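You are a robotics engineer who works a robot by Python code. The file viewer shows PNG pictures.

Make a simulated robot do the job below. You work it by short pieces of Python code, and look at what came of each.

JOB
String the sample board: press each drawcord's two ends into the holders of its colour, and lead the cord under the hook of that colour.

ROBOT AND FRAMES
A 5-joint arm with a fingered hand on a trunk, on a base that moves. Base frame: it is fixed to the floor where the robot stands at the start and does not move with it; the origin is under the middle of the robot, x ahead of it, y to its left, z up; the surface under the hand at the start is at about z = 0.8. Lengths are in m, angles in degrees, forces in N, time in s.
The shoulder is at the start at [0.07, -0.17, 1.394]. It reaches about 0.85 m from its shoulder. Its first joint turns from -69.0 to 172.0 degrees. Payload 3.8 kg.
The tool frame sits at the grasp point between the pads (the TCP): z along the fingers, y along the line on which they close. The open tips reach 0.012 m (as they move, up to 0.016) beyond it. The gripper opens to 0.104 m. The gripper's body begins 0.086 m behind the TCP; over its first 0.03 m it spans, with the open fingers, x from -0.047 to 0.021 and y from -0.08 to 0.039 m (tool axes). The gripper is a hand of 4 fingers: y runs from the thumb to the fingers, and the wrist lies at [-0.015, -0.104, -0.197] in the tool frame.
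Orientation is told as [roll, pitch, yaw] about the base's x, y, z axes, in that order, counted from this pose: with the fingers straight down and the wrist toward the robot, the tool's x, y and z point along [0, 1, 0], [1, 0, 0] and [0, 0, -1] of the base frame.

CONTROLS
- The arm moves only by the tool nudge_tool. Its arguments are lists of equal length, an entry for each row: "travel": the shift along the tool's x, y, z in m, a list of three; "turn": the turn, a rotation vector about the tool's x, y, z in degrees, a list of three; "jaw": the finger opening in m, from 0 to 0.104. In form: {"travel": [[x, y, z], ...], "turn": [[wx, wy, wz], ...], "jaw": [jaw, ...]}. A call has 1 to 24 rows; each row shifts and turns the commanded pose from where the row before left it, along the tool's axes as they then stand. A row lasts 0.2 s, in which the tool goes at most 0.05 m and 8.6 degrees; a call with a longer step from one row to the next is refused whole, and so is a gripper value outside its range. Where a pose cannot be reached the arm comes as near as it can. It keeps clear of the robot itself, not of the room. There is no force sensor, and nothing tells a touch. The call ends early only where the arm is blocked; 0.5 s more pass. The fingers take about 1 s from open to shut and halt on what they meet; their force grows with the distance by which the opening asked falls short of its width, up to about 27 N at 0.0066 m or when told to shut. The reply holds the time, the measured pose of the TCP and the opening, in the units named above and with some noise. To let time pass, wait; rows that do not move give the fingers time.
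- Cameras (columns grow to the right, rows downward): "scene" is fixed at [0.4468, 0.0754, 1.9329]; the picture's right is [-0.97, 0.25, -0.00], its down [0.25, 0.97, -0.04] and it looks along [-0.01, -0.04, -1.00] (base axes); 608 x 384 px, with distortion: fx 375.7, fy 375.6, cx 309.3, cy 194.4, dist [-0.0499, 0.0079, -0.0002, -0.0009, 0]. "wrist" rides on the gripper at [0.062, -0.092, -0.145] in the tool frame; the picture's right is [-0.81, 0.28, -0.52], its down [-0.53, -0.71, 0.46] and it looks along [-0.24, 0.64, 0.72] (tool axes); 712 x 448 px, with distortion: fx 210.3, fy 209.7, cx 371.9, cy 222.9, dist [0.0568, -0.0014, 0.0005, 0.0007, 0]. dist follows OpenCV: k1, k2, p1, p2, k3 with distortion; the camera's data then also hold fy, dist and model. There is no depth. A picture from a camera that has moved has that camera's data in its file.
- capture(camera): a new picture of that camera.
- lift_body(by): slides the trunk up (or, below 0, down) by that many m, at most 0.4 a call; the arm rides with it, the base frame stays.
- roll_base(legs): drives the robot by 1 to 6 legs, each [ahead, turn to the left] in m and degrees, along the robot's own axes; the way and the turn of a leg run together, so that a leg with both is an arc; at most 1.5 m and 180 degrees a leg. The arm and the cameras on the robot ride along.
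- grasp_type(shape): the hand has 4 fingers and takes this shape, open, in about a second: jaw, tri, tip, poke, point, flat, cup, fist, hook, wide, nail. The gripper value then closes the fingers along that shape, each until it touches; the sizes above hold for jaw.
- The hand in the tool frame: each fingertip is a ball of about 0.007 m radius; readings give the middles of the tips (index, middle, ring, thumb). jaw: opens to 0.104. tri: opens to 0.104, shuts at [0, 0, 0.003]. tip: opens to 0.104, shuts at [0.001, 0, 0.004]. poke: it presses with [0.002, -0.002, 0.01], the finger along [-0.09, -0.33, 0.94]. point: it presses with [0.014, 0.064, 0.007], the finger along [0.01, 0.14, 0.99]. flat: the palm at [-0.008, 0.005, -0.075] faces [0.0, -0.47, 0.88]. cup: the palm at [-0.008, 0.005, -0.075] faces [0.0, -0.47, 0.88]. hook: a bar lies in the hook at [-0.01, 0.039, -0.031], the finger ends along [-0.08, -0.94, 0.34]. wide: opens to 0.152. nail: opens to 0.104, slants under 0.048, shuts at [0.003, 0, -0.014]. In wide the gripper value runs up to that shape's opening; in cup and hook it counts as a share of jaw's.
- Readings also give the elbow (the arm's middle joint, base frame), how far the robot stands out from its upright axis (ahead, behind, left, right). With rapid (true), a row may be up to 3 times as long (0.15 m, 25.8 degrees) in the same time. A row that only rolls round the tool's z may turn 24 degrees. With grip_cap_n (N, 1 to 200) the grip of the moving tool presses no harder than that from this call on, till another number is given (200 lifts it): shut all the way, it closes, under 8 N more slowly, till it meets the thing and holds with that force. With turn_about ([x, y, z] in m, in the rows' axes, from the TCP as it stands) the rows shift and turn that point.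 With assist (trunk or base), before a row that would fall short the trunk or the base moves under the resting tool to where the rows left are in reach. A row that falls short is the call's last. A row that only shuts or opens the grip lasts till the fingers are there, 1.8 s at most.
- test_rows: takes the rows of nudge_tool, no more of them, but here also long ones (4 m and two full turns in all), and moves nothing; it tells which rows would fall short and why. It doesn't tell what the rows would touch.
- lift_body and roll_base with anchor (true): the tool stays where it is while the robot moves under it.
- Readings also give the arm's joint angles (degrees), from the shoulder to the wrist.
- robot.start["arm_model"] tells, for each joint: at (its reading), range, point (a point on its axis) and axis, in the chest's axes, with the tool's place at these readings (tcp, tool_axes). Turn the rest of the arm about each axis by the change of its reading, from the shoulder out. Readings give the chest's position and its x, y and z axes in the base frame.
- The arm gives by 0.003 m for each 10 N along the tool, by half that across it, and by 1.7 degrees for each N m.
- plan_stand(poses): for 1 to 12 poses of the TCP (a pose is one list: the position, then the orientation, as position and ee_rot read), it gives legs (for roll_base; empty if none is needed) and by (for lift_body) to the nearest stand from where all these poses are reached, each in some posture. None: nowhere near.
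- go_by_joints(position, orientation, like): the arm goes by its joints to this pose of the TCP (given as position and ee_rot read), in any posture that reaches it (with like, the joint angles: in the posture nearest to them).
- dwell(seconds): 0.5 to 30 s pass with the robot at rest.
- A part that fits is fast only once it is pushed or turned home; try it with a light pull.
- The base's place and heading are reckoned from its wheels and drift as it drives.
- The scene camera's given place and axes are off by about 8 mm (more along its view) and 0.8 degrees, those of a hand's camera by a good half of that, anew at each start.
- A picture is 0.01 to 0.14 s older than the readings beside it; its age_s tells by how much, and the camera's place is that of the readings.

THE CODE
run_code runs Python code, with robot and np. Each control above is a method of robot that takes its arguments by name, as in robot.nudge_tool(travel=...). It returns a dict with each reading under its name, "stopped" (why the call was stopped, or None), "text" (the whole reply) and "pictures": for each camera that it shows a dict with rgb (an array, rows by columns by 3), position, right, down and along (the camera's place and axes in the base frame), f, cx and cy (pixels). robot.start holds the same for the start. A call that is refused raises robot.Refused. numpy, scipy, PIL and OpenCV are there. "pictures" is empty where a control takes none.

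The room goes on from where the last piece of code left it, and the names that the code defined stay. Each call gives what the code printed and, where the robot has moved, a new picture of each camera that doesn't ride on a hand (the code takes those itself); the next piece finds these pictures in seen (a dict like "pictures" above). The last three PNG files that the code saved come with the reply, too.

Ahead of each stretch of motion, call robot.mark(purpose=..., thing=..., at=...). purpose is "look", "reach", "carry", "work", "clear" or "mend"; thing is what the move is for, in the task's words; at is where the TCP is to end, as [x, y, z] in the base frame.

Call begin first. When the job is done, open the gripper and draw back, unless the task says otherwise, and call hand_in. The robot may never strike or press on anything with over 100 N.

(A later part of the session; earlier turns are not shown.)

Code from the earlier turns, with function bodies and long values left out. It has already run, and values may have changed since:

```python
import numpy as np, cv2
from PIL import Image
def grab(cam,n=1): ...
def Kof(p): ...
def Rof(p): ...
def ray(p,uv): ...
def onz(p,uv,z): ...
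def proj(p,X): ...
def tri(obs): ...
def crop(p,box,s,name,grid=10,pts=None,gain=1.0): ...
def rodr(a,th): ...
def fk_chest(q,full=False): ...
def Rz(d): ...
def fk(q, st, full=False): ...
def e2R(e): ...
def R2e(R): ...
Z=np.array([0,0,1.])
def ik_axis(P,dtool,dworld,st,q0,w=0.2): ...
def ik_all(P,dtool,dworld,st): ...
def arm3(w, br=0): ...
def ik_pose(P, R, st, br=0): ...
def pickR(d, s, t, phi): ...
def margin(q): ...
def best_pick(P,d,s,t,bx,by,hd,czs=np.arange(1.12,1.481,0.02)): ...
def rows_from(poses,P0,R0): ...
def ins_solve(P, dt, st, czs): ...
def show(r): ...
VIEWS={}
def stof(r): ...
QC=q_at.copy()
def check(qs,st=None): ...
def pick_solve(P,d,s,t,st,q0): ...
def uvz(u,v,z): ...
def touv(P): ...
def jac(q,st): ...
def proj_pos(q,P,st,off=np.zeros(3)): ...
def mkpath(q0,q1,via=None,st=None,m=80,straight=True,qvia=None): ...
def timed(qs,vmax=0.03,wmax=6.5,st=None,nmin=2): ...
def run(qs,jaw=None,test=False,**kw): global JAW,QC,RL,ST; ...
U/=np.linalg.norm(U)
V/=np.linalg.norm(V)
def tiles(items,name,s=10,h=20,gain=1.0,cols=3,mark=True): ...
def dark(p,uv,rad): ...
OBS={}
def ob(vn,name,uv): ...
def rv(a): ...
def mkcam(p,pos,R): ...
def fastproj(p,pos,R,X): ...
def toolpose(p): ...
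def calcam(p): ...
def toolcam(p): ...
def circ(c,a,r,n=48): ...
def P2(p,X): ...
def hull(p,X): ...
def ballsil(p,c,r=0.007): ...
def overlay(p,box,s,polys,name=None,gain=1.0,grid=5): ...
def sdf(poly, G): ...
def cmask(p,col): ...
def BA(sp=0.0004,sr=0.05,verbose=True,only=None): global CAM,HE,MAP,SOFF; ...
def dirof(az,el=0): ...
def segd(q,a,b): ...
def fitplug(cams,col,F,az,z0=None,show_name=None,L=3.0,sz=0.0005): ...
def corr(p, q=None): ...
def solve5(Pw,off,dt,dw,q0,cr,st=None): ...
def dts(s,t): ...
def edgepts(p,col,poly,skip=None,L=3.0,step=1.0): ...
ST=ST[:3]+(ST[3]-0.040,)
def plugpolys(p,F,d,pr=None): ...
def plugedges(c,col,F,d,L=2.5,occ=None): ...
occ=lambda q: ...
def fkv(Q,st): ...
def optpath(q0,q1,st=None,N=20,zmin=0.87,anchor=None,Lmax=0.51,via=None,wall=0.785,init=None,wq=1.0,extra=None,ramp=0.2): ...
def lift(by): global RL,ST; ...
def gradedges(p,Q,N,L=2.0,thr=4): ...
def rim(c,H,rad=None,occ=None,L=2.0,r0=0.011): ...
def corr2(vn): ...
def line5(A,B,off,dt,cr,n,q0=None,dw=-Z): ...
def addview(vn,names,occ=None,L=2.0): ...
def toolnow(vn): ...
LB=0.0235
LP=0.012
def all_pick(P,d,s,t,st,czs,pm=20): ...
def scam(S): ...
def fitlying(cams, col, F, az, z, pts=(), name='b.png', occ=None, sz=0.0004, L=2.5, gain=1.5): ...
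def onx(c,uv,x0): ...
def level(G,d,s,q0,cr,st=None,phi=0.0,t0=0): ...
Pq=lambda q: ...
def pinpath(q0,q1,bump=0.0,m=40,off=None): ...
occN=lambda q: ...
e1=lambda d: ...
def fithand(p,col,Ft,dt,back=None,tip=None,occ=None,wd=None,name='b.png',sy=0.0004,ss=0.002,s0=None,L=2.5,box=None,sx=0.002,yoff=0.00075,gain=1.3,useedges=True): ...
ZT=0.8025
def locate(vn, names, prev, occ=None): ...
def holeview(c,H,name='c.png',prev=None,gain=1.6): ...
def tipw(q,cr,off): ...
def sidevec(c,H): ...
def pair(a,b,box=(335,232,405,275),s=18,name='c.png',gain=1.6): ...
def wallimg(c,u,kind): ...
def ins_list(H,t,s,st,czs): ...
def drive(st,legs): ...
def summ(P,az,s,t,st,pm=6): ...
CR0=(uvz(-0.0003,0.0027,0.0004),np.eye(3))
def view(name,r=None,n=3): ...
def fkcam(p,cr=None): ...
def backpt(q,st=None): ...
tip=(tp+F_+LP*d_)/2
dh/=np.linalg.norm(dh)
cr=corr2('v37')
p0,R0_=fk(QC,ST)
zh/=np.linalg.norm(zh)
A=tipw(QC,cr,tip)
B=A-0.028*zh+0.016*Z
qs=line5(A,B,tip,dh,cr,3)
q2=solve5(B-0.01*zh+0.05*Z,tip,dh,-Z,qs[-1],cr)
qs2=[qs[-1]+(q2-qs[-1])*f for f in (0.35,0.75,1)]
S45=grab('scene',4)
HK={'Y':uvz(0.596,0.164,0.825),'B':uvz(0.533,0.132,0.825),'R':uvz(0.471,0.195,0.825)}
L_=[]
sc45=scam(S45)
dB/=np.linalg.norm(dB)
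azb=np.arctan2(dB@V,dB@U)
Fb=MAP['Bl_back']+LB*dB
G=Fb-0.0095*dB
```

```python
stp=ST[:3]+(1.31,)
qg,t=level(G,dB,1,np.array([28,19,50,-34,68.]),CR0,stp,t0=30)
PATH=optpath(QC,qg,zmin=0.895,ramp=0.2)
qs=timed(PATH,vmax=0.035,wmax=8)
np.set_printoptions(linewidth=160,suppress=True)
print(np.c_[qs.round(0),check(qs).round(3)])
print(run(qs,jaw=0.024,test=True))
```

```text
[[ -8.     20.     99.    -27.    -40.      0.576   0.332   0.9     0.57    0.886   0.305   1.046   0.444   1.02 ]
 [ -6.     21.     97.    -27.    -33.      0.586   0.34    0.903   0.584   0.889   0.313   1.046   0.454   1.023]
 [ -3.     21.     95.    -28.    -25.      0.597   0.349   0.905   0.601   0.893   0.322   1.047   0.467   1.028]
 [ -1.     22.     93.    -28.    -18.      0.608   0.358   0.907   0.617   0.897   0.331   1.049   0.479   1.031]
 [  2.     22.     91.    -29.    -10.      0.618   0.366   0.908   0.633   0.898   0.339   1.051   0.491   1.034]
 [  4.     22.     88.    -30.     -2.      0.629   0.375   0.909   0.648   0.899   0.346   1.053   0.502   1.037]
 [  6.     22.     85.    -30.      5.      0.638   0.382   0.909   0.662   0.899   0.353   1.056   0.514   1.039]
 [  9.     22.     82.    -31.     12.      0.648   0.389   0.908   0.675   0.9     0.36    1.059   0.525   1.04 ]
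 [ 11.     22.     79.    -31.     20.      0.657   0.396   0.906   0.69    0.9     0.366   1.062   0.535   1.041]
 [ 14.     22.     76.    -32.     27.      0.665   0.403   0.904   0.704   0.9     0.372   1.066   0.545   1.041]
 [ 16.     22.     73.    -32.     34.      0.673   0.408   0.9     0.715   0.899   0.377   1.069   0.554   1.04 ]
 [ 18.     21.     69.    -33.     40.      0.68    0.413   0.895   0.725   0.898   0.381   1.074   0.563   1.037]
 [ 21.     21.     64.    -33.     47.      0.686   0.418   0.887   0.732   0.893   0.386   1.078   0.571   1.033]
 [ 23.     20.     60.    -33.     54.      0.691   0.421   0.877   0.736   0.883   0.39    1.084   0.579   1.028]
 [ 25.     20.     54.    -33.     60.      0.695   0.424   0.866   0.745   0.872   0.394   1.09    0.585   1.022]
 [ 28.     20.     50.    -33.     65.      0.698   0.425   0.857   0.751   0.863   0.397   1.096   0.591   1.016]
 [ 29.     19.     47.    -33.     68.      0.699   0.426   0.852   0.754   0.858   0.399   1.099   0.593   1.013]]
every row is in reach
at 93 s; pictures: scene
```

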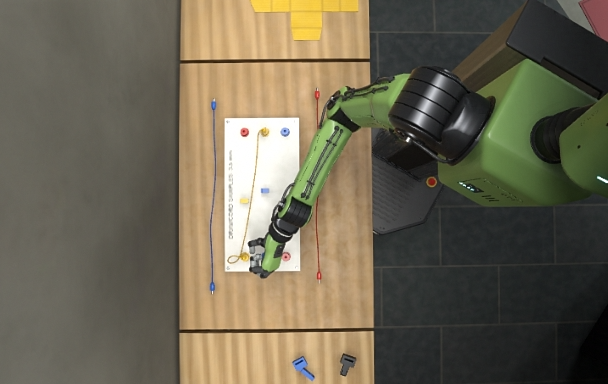

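```python
robot.mark(purpose='reach',thing='blue drawcord, left end',at=fk(qg,stp)[0].tolist())
run(qs,jaw=0.024)
lift(-0.03)
view('v46');c=fkcam(VIEWS['v46']);c2=calcam(VIEWS['v46'])
Image.fromarray(cv2.resize(VIEWS['v46']['rgb'],None,fx=2,fy=2,interpolation=cv2.INTER_CUBIC)).save('a.png')
F1,az1=fitlying([c],'B',Fb,azb,ZT+0.0065)
print(touv(Fb),touv(c['position']-c2['position'])*1000)
```

```text
t 97.2 pos [0.7847, 0.2391, 0.8529] rot [30.8, -0.1, -15.3] w 0.0249 stopped None
  q [28.7, 19.3, 0.0, 48.2, 0.0, -34.2, 68.2] base [0.0417, 0.0451, 45.2] chest [0.0416, 0.0415, 1.3622] [0.7061, 0.7081, 0.0] tips [0.0014, 0.0193, -0.013] [0.0021, -0.0203, -0.0153]
  dq [-0.3 -0.   1.  -0.8  0. ] dP uvz mm [0.2 3.2 1.2] dR [-0.  -0.1  0. ]
t 98.2 pos [0.7842, 0.2379, 0.8217] rot [30.7, 0.0, -15.2] w 0.0249 stopped None
  q [29.0, 19.3, 0.0, 46.8, 0.0, -33.0, 68.0] base [0.0417, 0.0451, 45.2] chest [0.043, 0.0422, 1.3366] [0.7061, 0.7081, 0.0002] tips [0.0014, 0.0193, -0.013] [0.0021, -0.0203, -0.0153]
plug F [0.6995 0.4348 0.809 ] az 87.9 rms 0.39 [40]
[0.6979 0.4327 0.809 ] [-0.0325  0.1525 -0.0609]
at 98 s; pictures: scene, a.png, b.png
```

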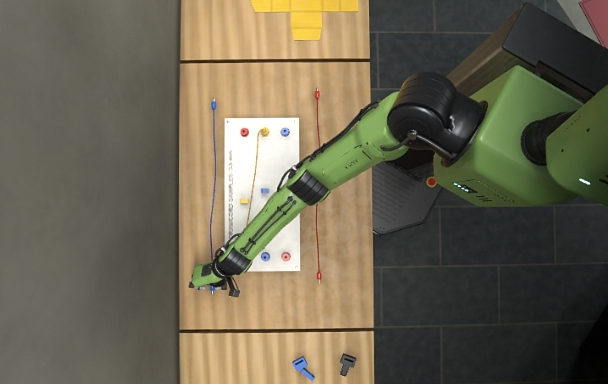

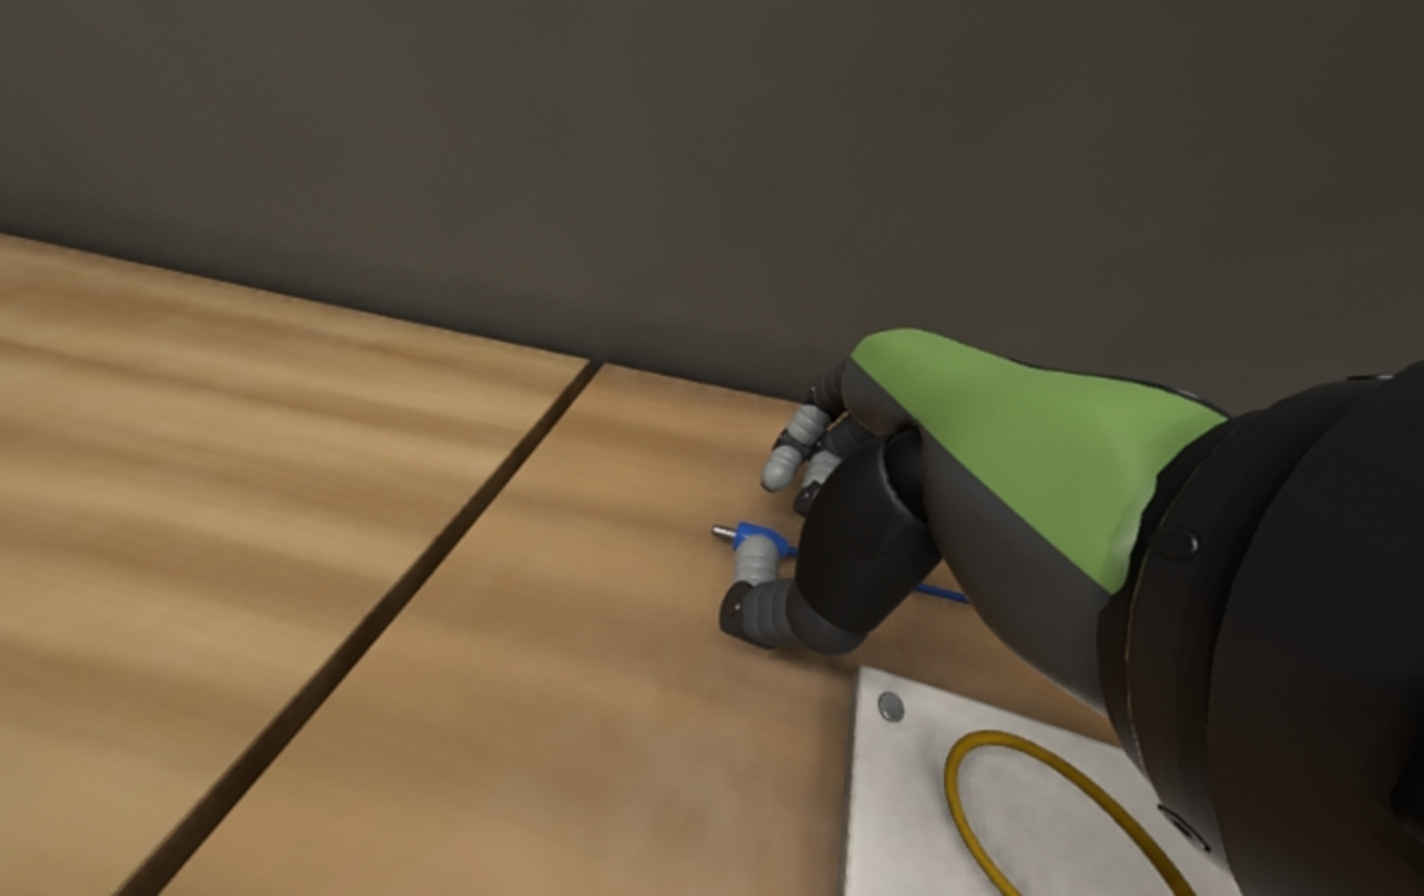

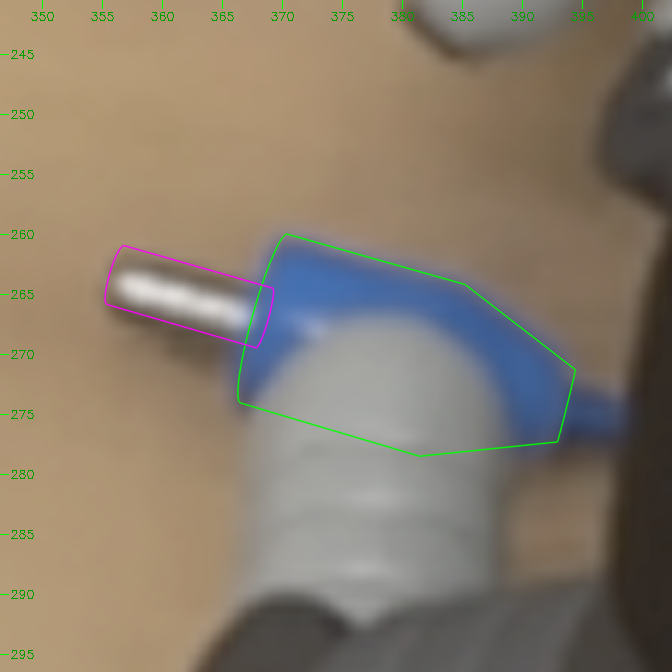

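```python
dB=dirof(np.radians(88.7));G=F1*0.8+Fb*0.2-0.0095*dB;G[2]=ZT+0.0082
qg,t=level(G,dB,1,QC,CR0,t0=30);print(qg,t)
qs=timed(pinpath(QC,qg),vmax=0.009,nmin=3);print(check(qs).round(4))
run(qs);view('v47')
run([QC],jaw=0.0,grip_cap_n=8);view('v48')
pair('v47','v48')
```

```text
[ 31.7864  18.4922  35.7188 -22.2236  69.477 ] 34.14620119184078
[[0.6996 0.4265 0.8135 0.7544 0.8197 0.3997 1.0707 0.5931 0.9729]
 [0.7    0.4273 0.8054 0.7547 0.8115 0.4005 1.0731 0.5931 0.9623]
 [0.7004 0.4281 0.7972 0.7552 0.8032 0.4022 1.077  0.5932 0.9521]]
t 99.3 pos [0.7852, 0.241, 0.7971] rot [34.0, 0.1, -15.7] w 0.0249 stopped None
  q [31.5, 18.5, 0.0, 36.1, 0.0, -22.3, 69.4] base [0.0417, 0.0451, 45.2] chest [0.0422, 0.0421, 1.3354] [0.7061, 0.7081, -0.0002] tips [0.0014, 0.0193, -0.013] [0.0021, -0.0203, -0.0153]
  dq [-0.3  0.   0.4 -0.1 -0.1] dP uvz mm [-1.1  2.7 -0.1] dR [-0.1  0.1  0.2]
t 100.8 pos [0.7852, 0.2406, 0.7975] rot [34.2, 0.1, -15.9] w 0.0071 stopped None
  q [31.5, 18.5, 0.0, 36.2, 0.0, -22.3, 69.5] base [0.0417, 0.0451, 45.2] chest [0.042, 0.042, 1.3355] [0.7061, 0.7081, 0.0] tips [0.0023, 0.0101, -0.0126] [0.003, -0.0142, -0.0144]
  dq [-0.3  0.   0.5 -0.1  0. ] dP uvz mm [-1.   2.3  0.3] dR [ 0.1  0.1 -0. ]
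at 101 s; pictures: scene, c.png
```

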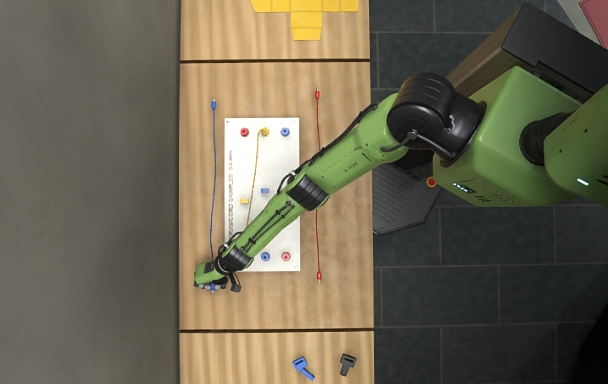

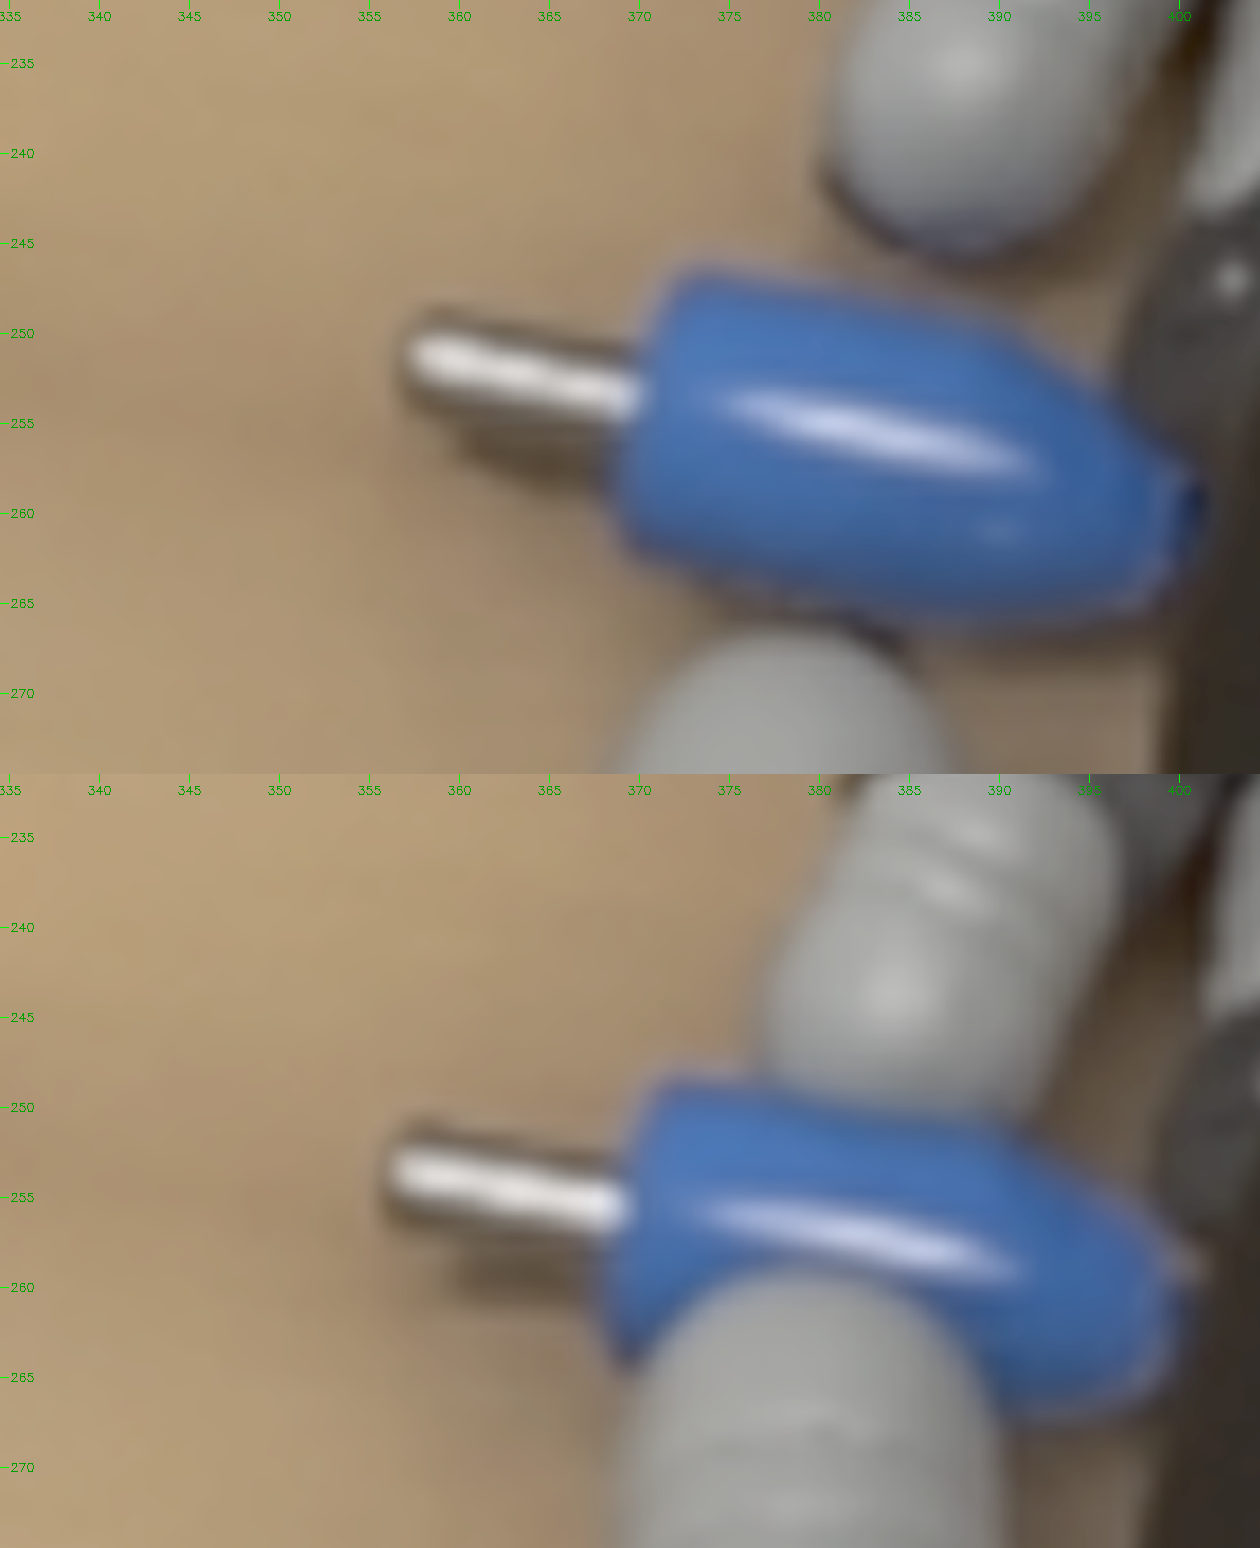

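```python
Rt=fk(QC,ST)[1]
Fh,dh=fithand(VIEWS['v48'],'B',np.array([0.009,-0.002,-0.007]),Rt.T@dB,tip=np.array((356.2,253.0)),occ=occN,wd=[(Rt.T@Z,0.02)])
tip=Fh+LP*dh;Hh=MAP['hB_l']
for x in ins_list(Hh,34,1,ST,np.arange(1.30,1.481,0.02)):print(x)
```

```text
F [ 9.2219 -2.0118 -6.7934] d [ 0.8304 -0.0291  0.5564] t 33.8 yaw -1.7 tip [19.187  -2.3609 -0.1169] sd tip [0.5982 0.3994 0.1738] s 9.2 off [-1.  -0.4  1.5] rms 0.4 44
(1.3, 101, [-9.0, 16.0, 102.0, -31.0, -50.0], [0.411, 0.218, 0.863])
(1.32, 101, [-9.0, 15.0, 98.0, -27.0, -51.0], [0.411, 0.218, 0.863])
(1.34, 101, [-9.0, 14.0, 94.0, -23.0, -52.0], [0.411, 0.218, 0.863])
(1.36, 101, [-8.0, 13.0, 89.0, -19.0, -53.0], [0.411, 0.218, 0.863])
(1.38, 101, [-7.0, 12.0, 84.0, -15.0, -54.0], [0.411, 0.218, 0.863])
(1.4, 101, [-6.0, 11.0, 79.0, -10.0, -54.0], [0.411, 0.218, 0.863])
(1.42, 101, [-4.0, 11.0, 73.0, -6.0, -55.0], [0.411, 0.218, 0.863])
(1.44, 101, [-2.0, 10.0, 66.0, -1.0, -56.0], [0.411, 0.218, 0.863])
(1.46, 101, [0.0, 9.0, 59.0, 4.0, -57.0], [0.411, 0.218, 0.863])
(1.48, 101, [4.0, 9.0, 50.0, 9.0, -57.0], [0.411, 0.218, 0.863])
at 101 s; pictures: b.png
```

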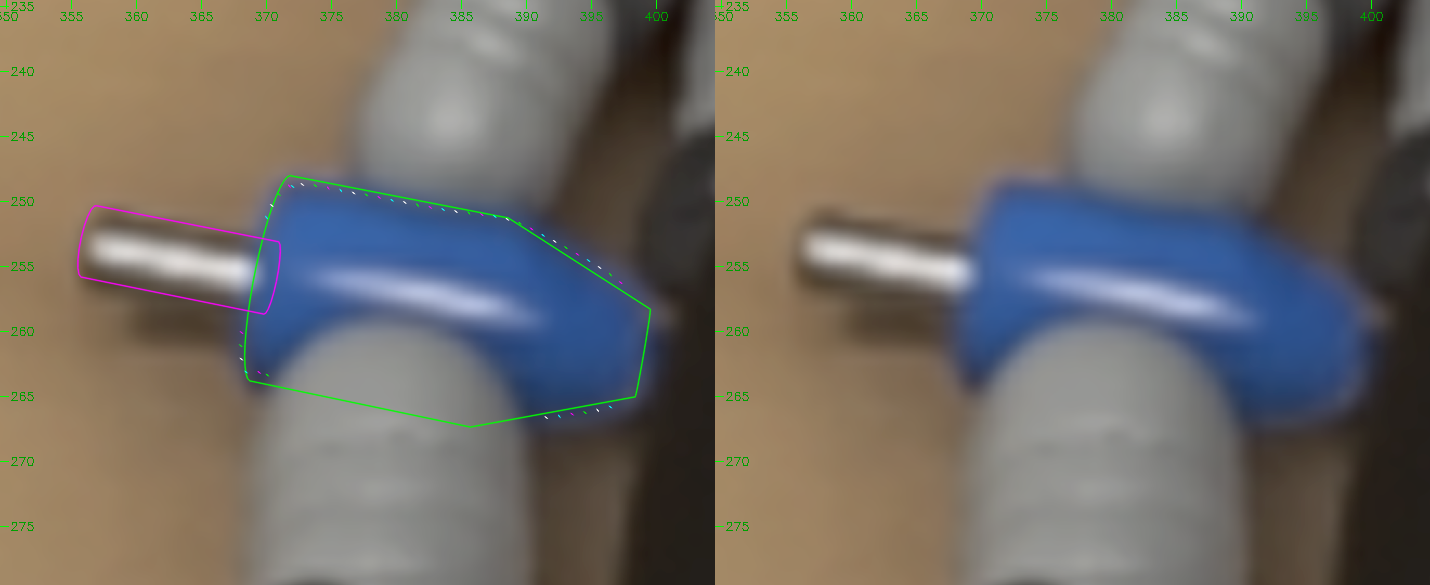

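```python
st2=ST[:3]+(1.37,)
qh=solve5(Hh+0.014*Z,tip,dh,-Z,np.array([-8,13,89,-19,-53.]),CR0,st2);print(qh)
ANC=MAP['Br_back']
PATH=optpath(QC,qh,st=st2,zmin=0.905,ramp=0.2,via=[(0.35,(0.665,0.36,0.945),[60,120,120]),(0.65,(0.575,0.315,0.945),[60,120,120]),(0.9,(0.545,0.33,0.882),[150,150,60])])
qs=timed(PATH,vmax=0.028,wmax=7,st=st2)
bp=np.array([backpt(q,st2) for q in qs])
print(np.c_[qs.round(0),check(qs,st2)[:,:5].round(3),np.linalg.norm(bp-ANC,axis=1).round(3)])
```

```text
[ -9.5888  14.6091  92.9076 -19.1474 -50.7058]
[[ 30.     19.     40.    -23.     68.      0.701   0.426   0.838   0.754   0.844   0.531]
 [ 26.     20.     47.    -23.     64.      0.7     0.421   0.851   0.751   0.857   0.527]
 [ 22.     21.     54.    -24.     60.      0.698   0.414   0.867   0.744   0.873   0.522]
 [ 19.     22.     61.    -25.     55.      0.695   0.407   0.883   0.739   0.889   0.518]
 [ 15.     24.     68.    -25.     51.      0.691   0.398   0.898   0.734   0.9     0.513]
 [ 12.     25.     73.    -26.     47.      0.685   0.39    0.911   0.727   0.909   0.508]
 [  9.     26.     78.    -26.     42.      0.678   0.381   0.922   0.718   0.917   0.503]
 [  6.     28.     83.    -26.     37.      0.67    0.372   0.932   0.707   0.923   0.498]
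 [  4.     29.     87.    -26.     32.      0.662   0.363   0.94    0.694   0.928   0.494]
 [  1.     30.     91.    -26.     27.      0.652   0.355   0.946   0.68    0.932   0.489]
 [ -2.     31.     94.    -25.     22.      0.641   0.347   0.949   0.666   0.934   0.485]
 [ -4.     31.     97.    -25.     16.      0.629   0.339   0.951   0.651   0.935   0.481]
 [ -7.     31.    100.    -24.     10.      0.616   0.332   0.951   0.635   0.935   0.478]
 [ -9.     31.    102.    -24.      3.      0.602   0.326   0.949   0.617   0.934   0.475]
 [-11.     30.    104.    -23.     -4.      0.588   0.321   0.944   0.598   0.929   0.473]
 [-13.     27.    104.    -22.    -13.      0.573   0.32    0.935   0.579   0.922   0.474]
 [-13.     24.    103.    -21.    -22.      0.562   0.323   0.922   0.564   0.91    0.477]
 [-12.     21.    101.    -21.    -31.      0.553   0.326   0.905   0.551   0.891   0.48 ]
 [-11.     18.     98.    -20.    -39.      0.547   0.33    0.886   0.542   0.871   0.482]
 [-10.     16.     95.    -19.    -47.      0.545   0.333   0.869   0.539   0.854   0.484]
 [-10.     15.     93.    -19.    -51.      0.544   0.335   0.86    0.539   0.845   0.485]]
at 101 s; pictures: none, as the robot has not moved
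```

```python
robot.mark(purpose='carry',thing='blue drawcord, left end, to its holder',at=fk(qh,st2)[0].tolist())
lift(0.035)
run(qs)
view('v49');addview('v49',['hR_l','hB_l'])
Image.fromarray(cv2.resize(VIEWS['v49']['rgb'],None,fx=2,fy=2,interpolation=cv2.INTER_CUBIC)).save('a.png')
S=grab('scene',3);crop(S,(190,80,340,310),6,'b.png')
holeview(calcam(VIEWS['v49']),Hh)
```

```text
t 101.8 pos [0.786, 0.2402, 0.8323] rot [34.2, 0.0, -15.9] w 0.007 stopped None
  q [31.4, 18.5, 0.0, 36.5, 0.0, -22.6, 69.5] base [0.0417, 0.0451, 45.2] chest [0.0419, 0.0413, 1.3698] [0.7061, 0.7081, -0.0002] tips [0.0023, 0.0101, -0.0126] [0.003, -0.0142, -0.0144]
t 106.5 pos [0.6124, 0.1895, 0.8594] rot [-56.1, -1.6, 87.7] w 0.0072 stopped None
  q [-9.6, 14.6, 0.0, 93.1, 0.0, -19.4, -50.5] base [0.0417, 0.0451, 45.2] chest [0.0416, 0.0413, 1.3697] [0.7061, 0.7081, 0.0] tips [0.0023, 0.0101, -0.0126] [0.003, -0.0142, -0.0144]
  dq [-0.  -0.   0.2 -0.3  0.2] dP uvz mm [ 0.5  3.  -0.6] dR [-0.1  0.1 -0.1]
v49 hR_l [335.8 182.4] [-0.77 -1.63] 0.38 70
v49 hB_l [341.2 250.3] [-0.7  -1.25] 0.47 71
at 107 s; pictures: scene, a.png, b.png, c.png
```

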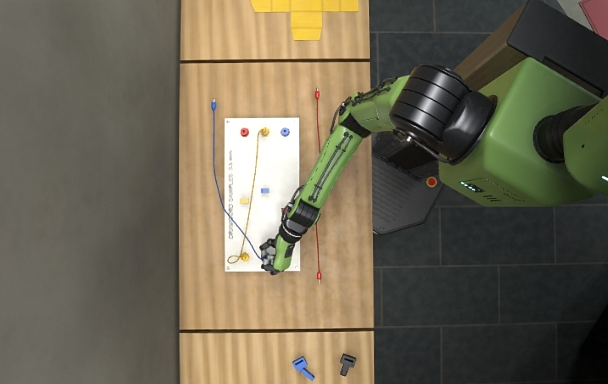

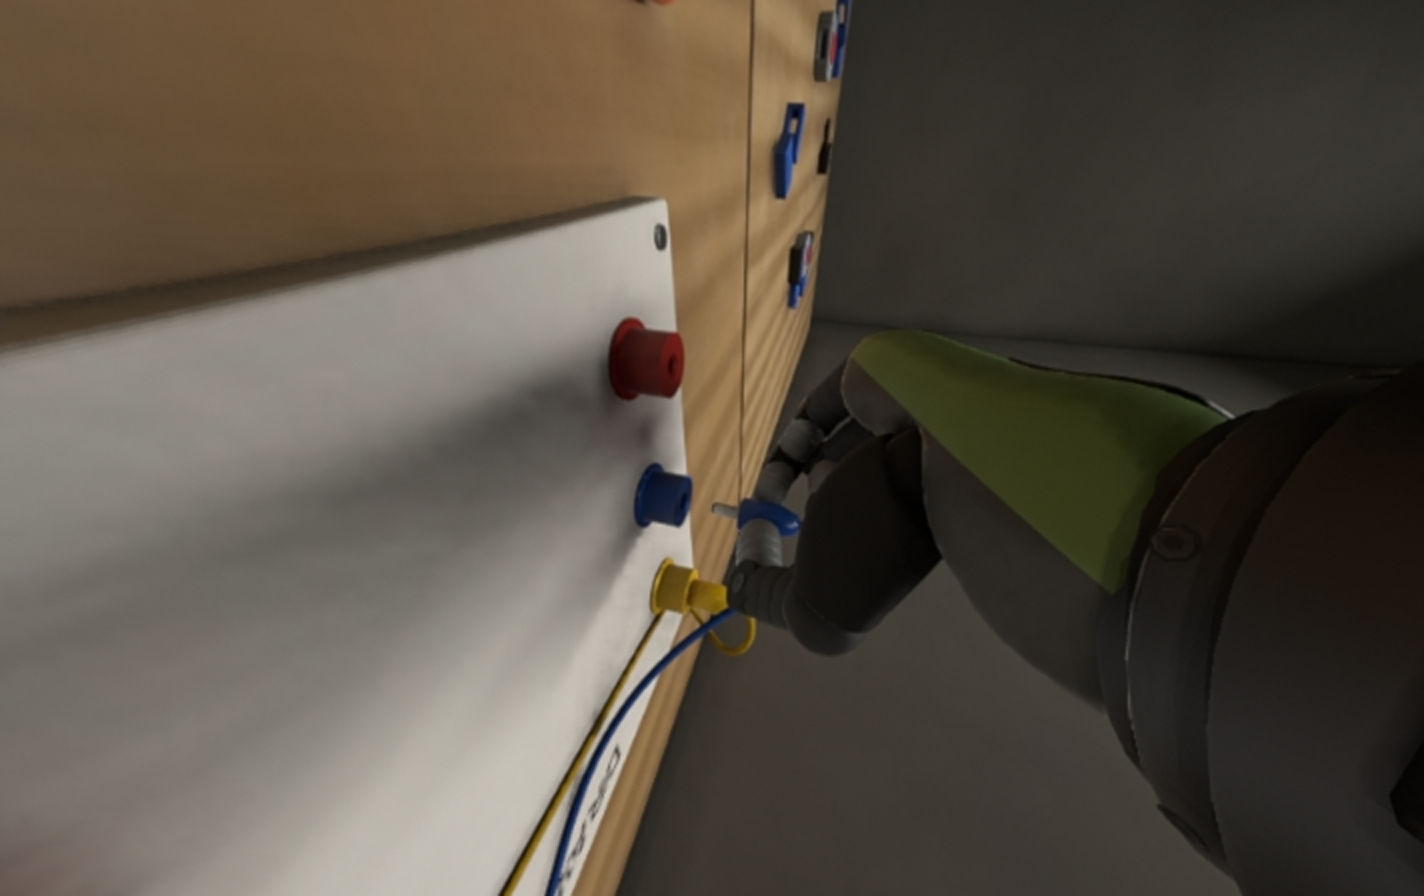

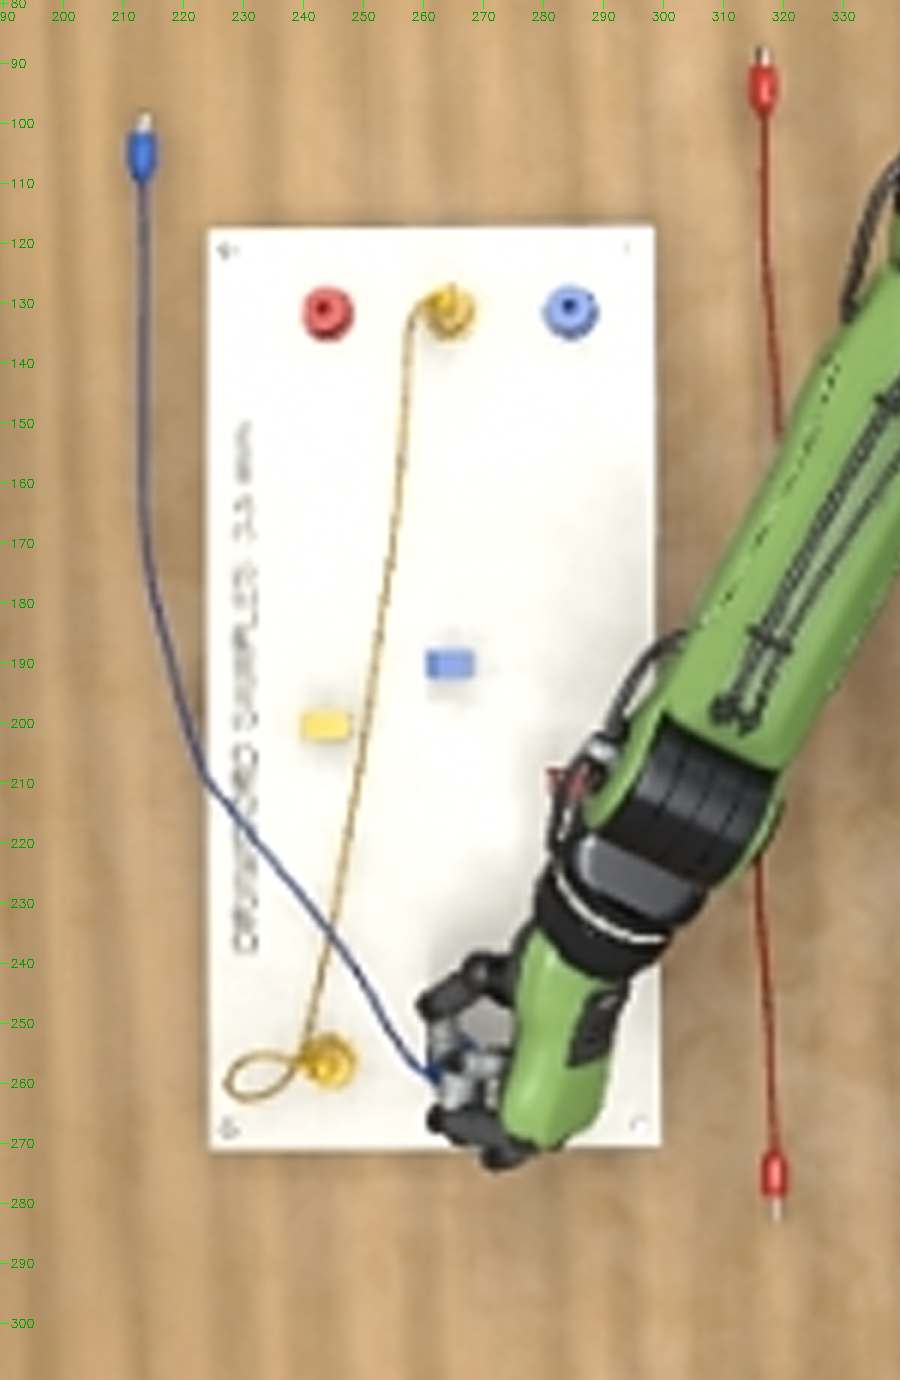

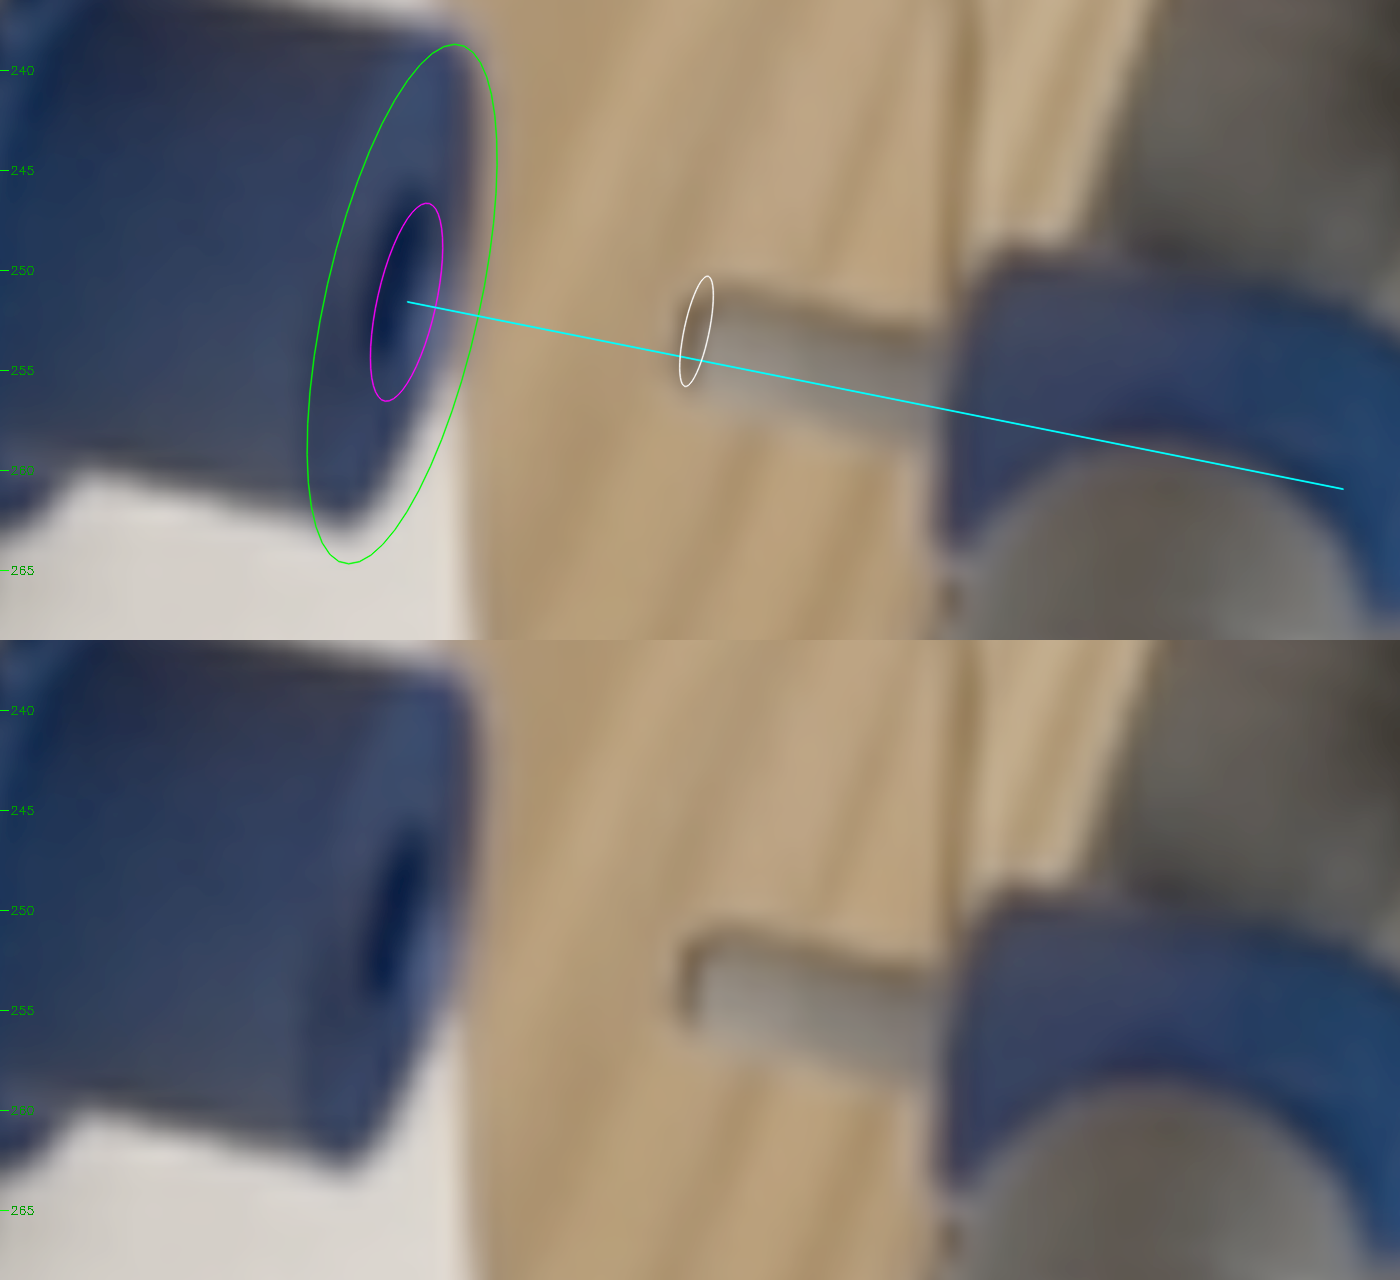

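```python
def tipray(p,uv,y=-0.0024):
    tc=toolcam(p);d_=ray(tc,uv);return tc['position']+d_*(y-tc['position'][1])/d_[1]
BA(sp=0.0007,sr=0.08,verbose=False);c=CAM['v49'];Hh=MAP['hB_l']
for n in ['hR_l','hB_l']: print(n,touv(MAP[n]),P2(c,MAP[n])-OBS['v49',n])
tip=tipray(c,(356.3,253.5));Fh=tip-LP*dh;print(tip)
cr=corr2('v49');A=tipw(QC,cr,tip);print('tip-hole',1000*touv(A-Hh),cr[0])
B=Hh-0.0008*Z
qs=line5(A,Hh+0.005*Z,tip,dh,cr,2);qs+=line5(Hh+0.005*Z,B,tip,dh,cr,2,q0=qs[-1])
robot.mark(purpose='work',thing='press blue left end into its holder',at=(fk(qs[-1],ST)[0]-0.011*Z).tolist())
run(qs)
view('v50');c=locate('v50',['hR_l','hB_l'],'v49')
P,R=toolnow('v50');print('tip-hole',1000*touv(P+R@tip-Hh),'pin dir',touv(R@dh))
holeview(c,Hh)
```

```text
hR_l [0.4716 0.333  0.8304] [-0.012   0.0281]
hB_l [0.5339 0.3332 0.8303] [0.0528 0.0267]
[ 0.0189 -0.0024  0.0005]
tip-hole [ 0.1436 -0.0179 13.2652] [-0.0003  0.0029 -0.0005]
t 107.7 pos [0.6111, 0.189, 0.8454] rot [-56.0, -1.8, 87.9] w 0.0071 stopped None
  q [-9.1, 13.9, 0.0, 89.9, 0.0, -16.7, -51.2] base [0.0417, 0.0451, 45.2] chest [0.0417, 0.0414, 1.3697] [0.7061, 0.7081, -0.0001] tips [0.0023, 0.0101, -0.0126] [0.003, -0.0142, -0.0144]
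  dq [-0.1 -0.   0.4 -0.5  0.3] dP uvz mm [-0.4  2.1 -0.6] dR [ 0.2  0.3 -0. ]
hR_l [2.87 0.92] 0.35 70
hB_l [2.11 0.3 ] 0.63 68
shift [-0.6302 -0.6055 -1.5207]
tip-hole [-0.6328 -0.465  -0.5863] pin dir [-0.0047  0.0017 -1.    ]
at 108 s; pictures: scene, c.png
```

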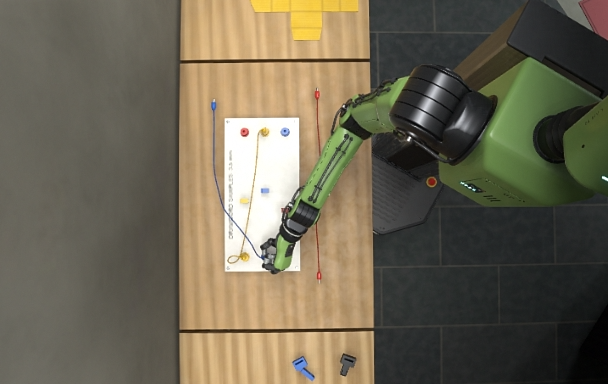

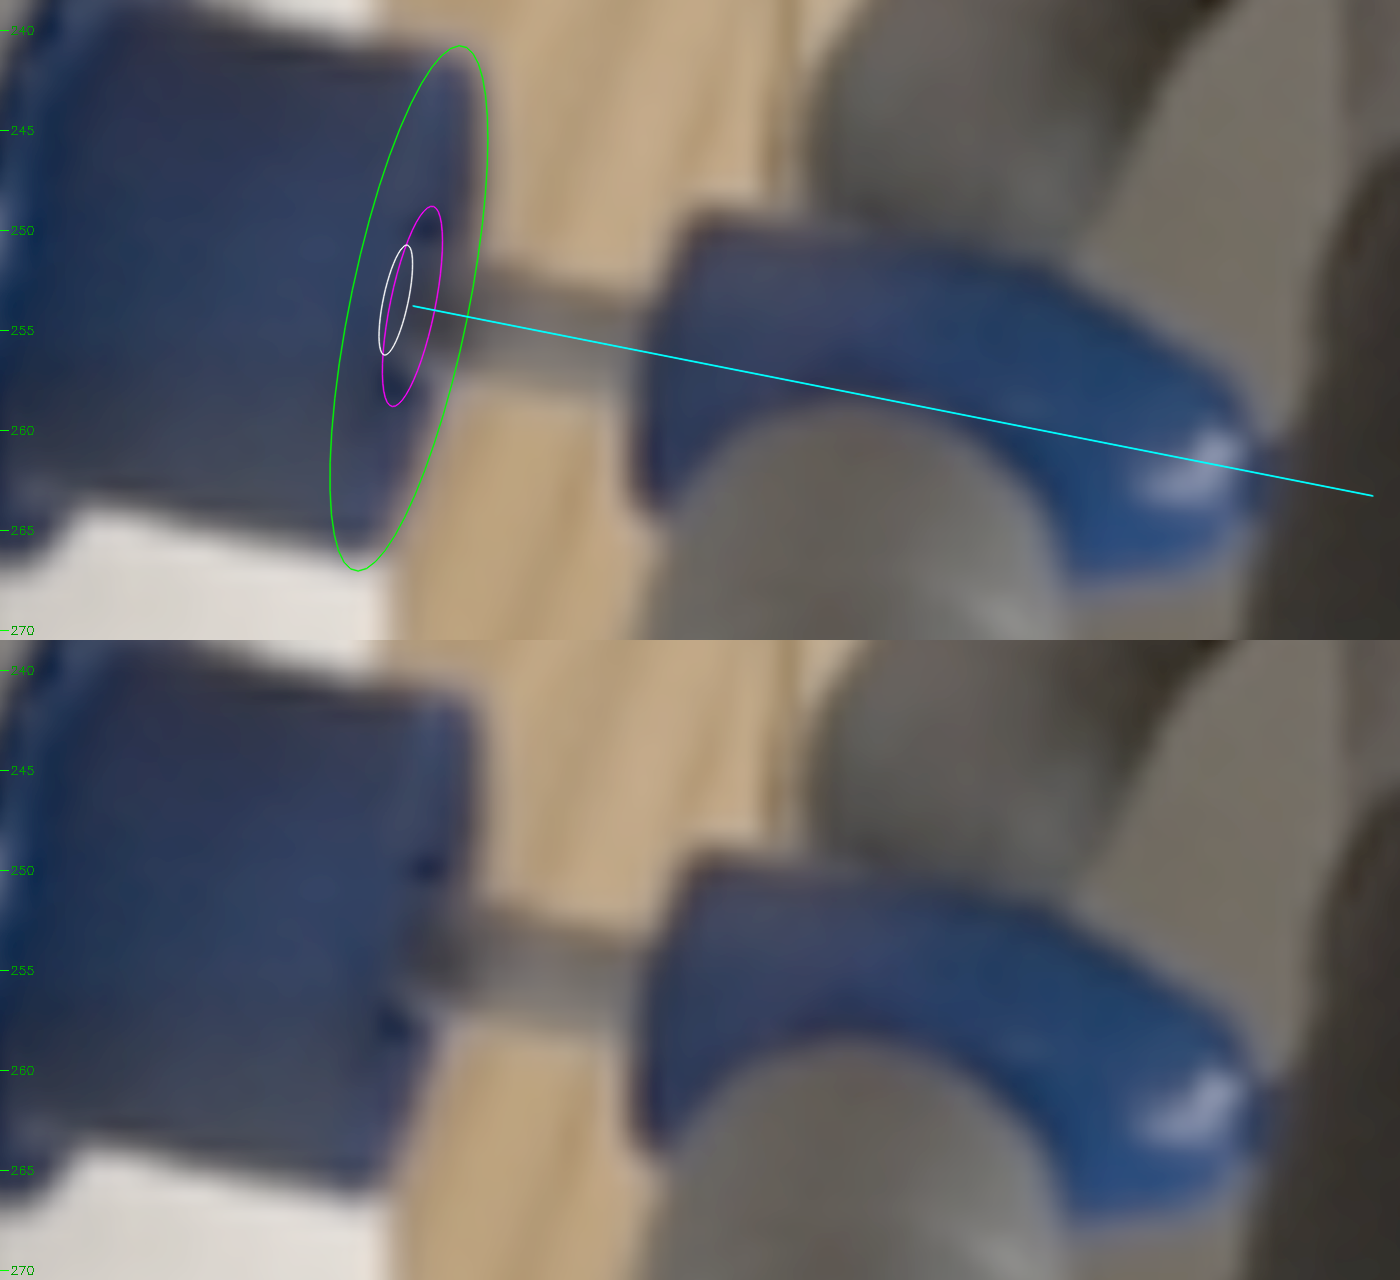

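```python
A=tipw(QC,cr,tip)
run(line5(A,A-0.005*Z+0.0005*U+0.0004*V,tip,dh,cr,4));view('v51');pair('v50','v51',s=14)
```

```text
t 108.8 pos [0.6115, 0.1897, 0.8434] rot [-56.1, -1.8, 87.9] w 0.0071 stopped None
  q [-8.9, 13.8, 0.0, 88.9, 0.0, -15.8, -51.4] base [0.0417, 0.0451, 45.2] chest [0.041, 0.0413, 1.3684] [0.7061, 0.7081, 0.0003] tips [0.0023, 0.0101, -0.0126] [0.003, -0.0142, -0.0144]
  dq [-0.2  0.1  0.7 -0.6  0.3] dP uvz mm [-0.7  2.5  2.4] dR [ 0.2  0.2 -0. ]
at 109 s; pictures: scene, c.png
```

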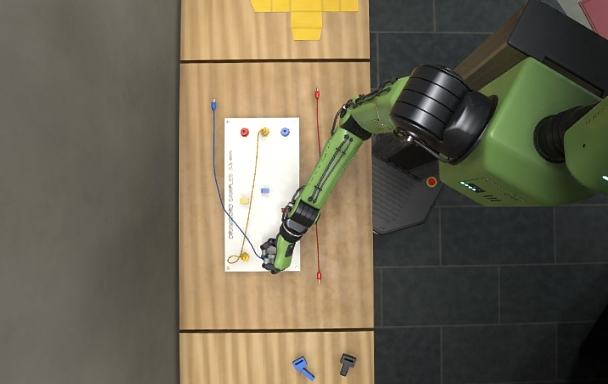

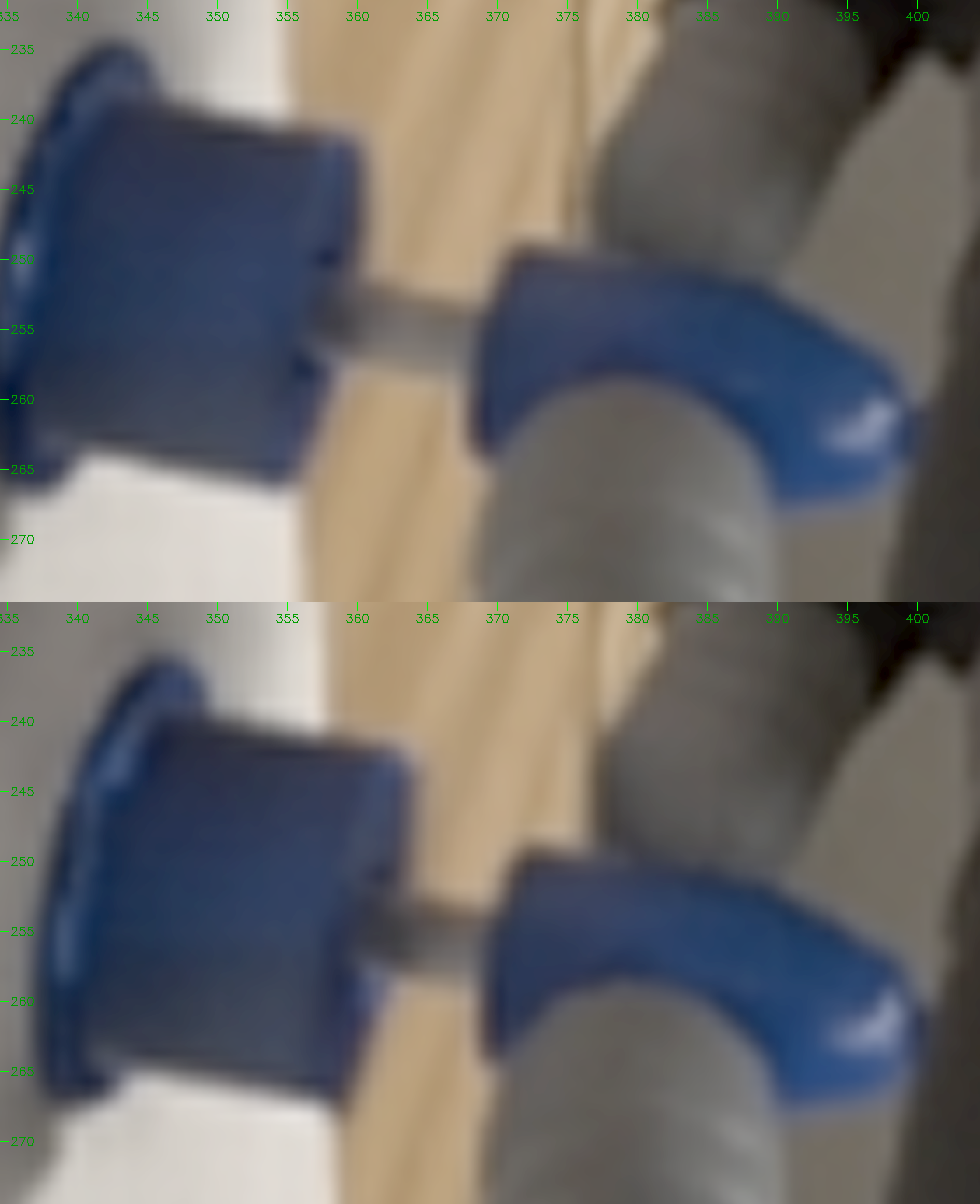

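```python
A=tipw(QC,cr,tip)
run([QC]+line5(A,A-0.007*Z,tip,dh,cr,4),grip_cap_n=14);view('v52');pair('v51','v52',s=14)
```

```text
t 110.1 pos [0.611, 0.1897, 0.8379] rot [-56.3, -1.9, 87.8] w 0.0069 stopped None
  q [-8.5, 13.4, 0.0, 87.5, 0.0, -14.6, -51.7] base [0.0417, 0.0451, 45.2] chest [0.0411, 0.0406, 1.3686] [0.7062, 0.708, 0.0012] tips [0.0033, 0.0094, -0.0132] [0.0025, -0.0133, -0.0151]
  dq [-0.2 -0.   1.  -0.8  0.4] dP uvz mm [-1.2  2.4  3.9] dR [ 0.3 -0.  -0.1]
at 110 s; pictures: scene, c.png
```

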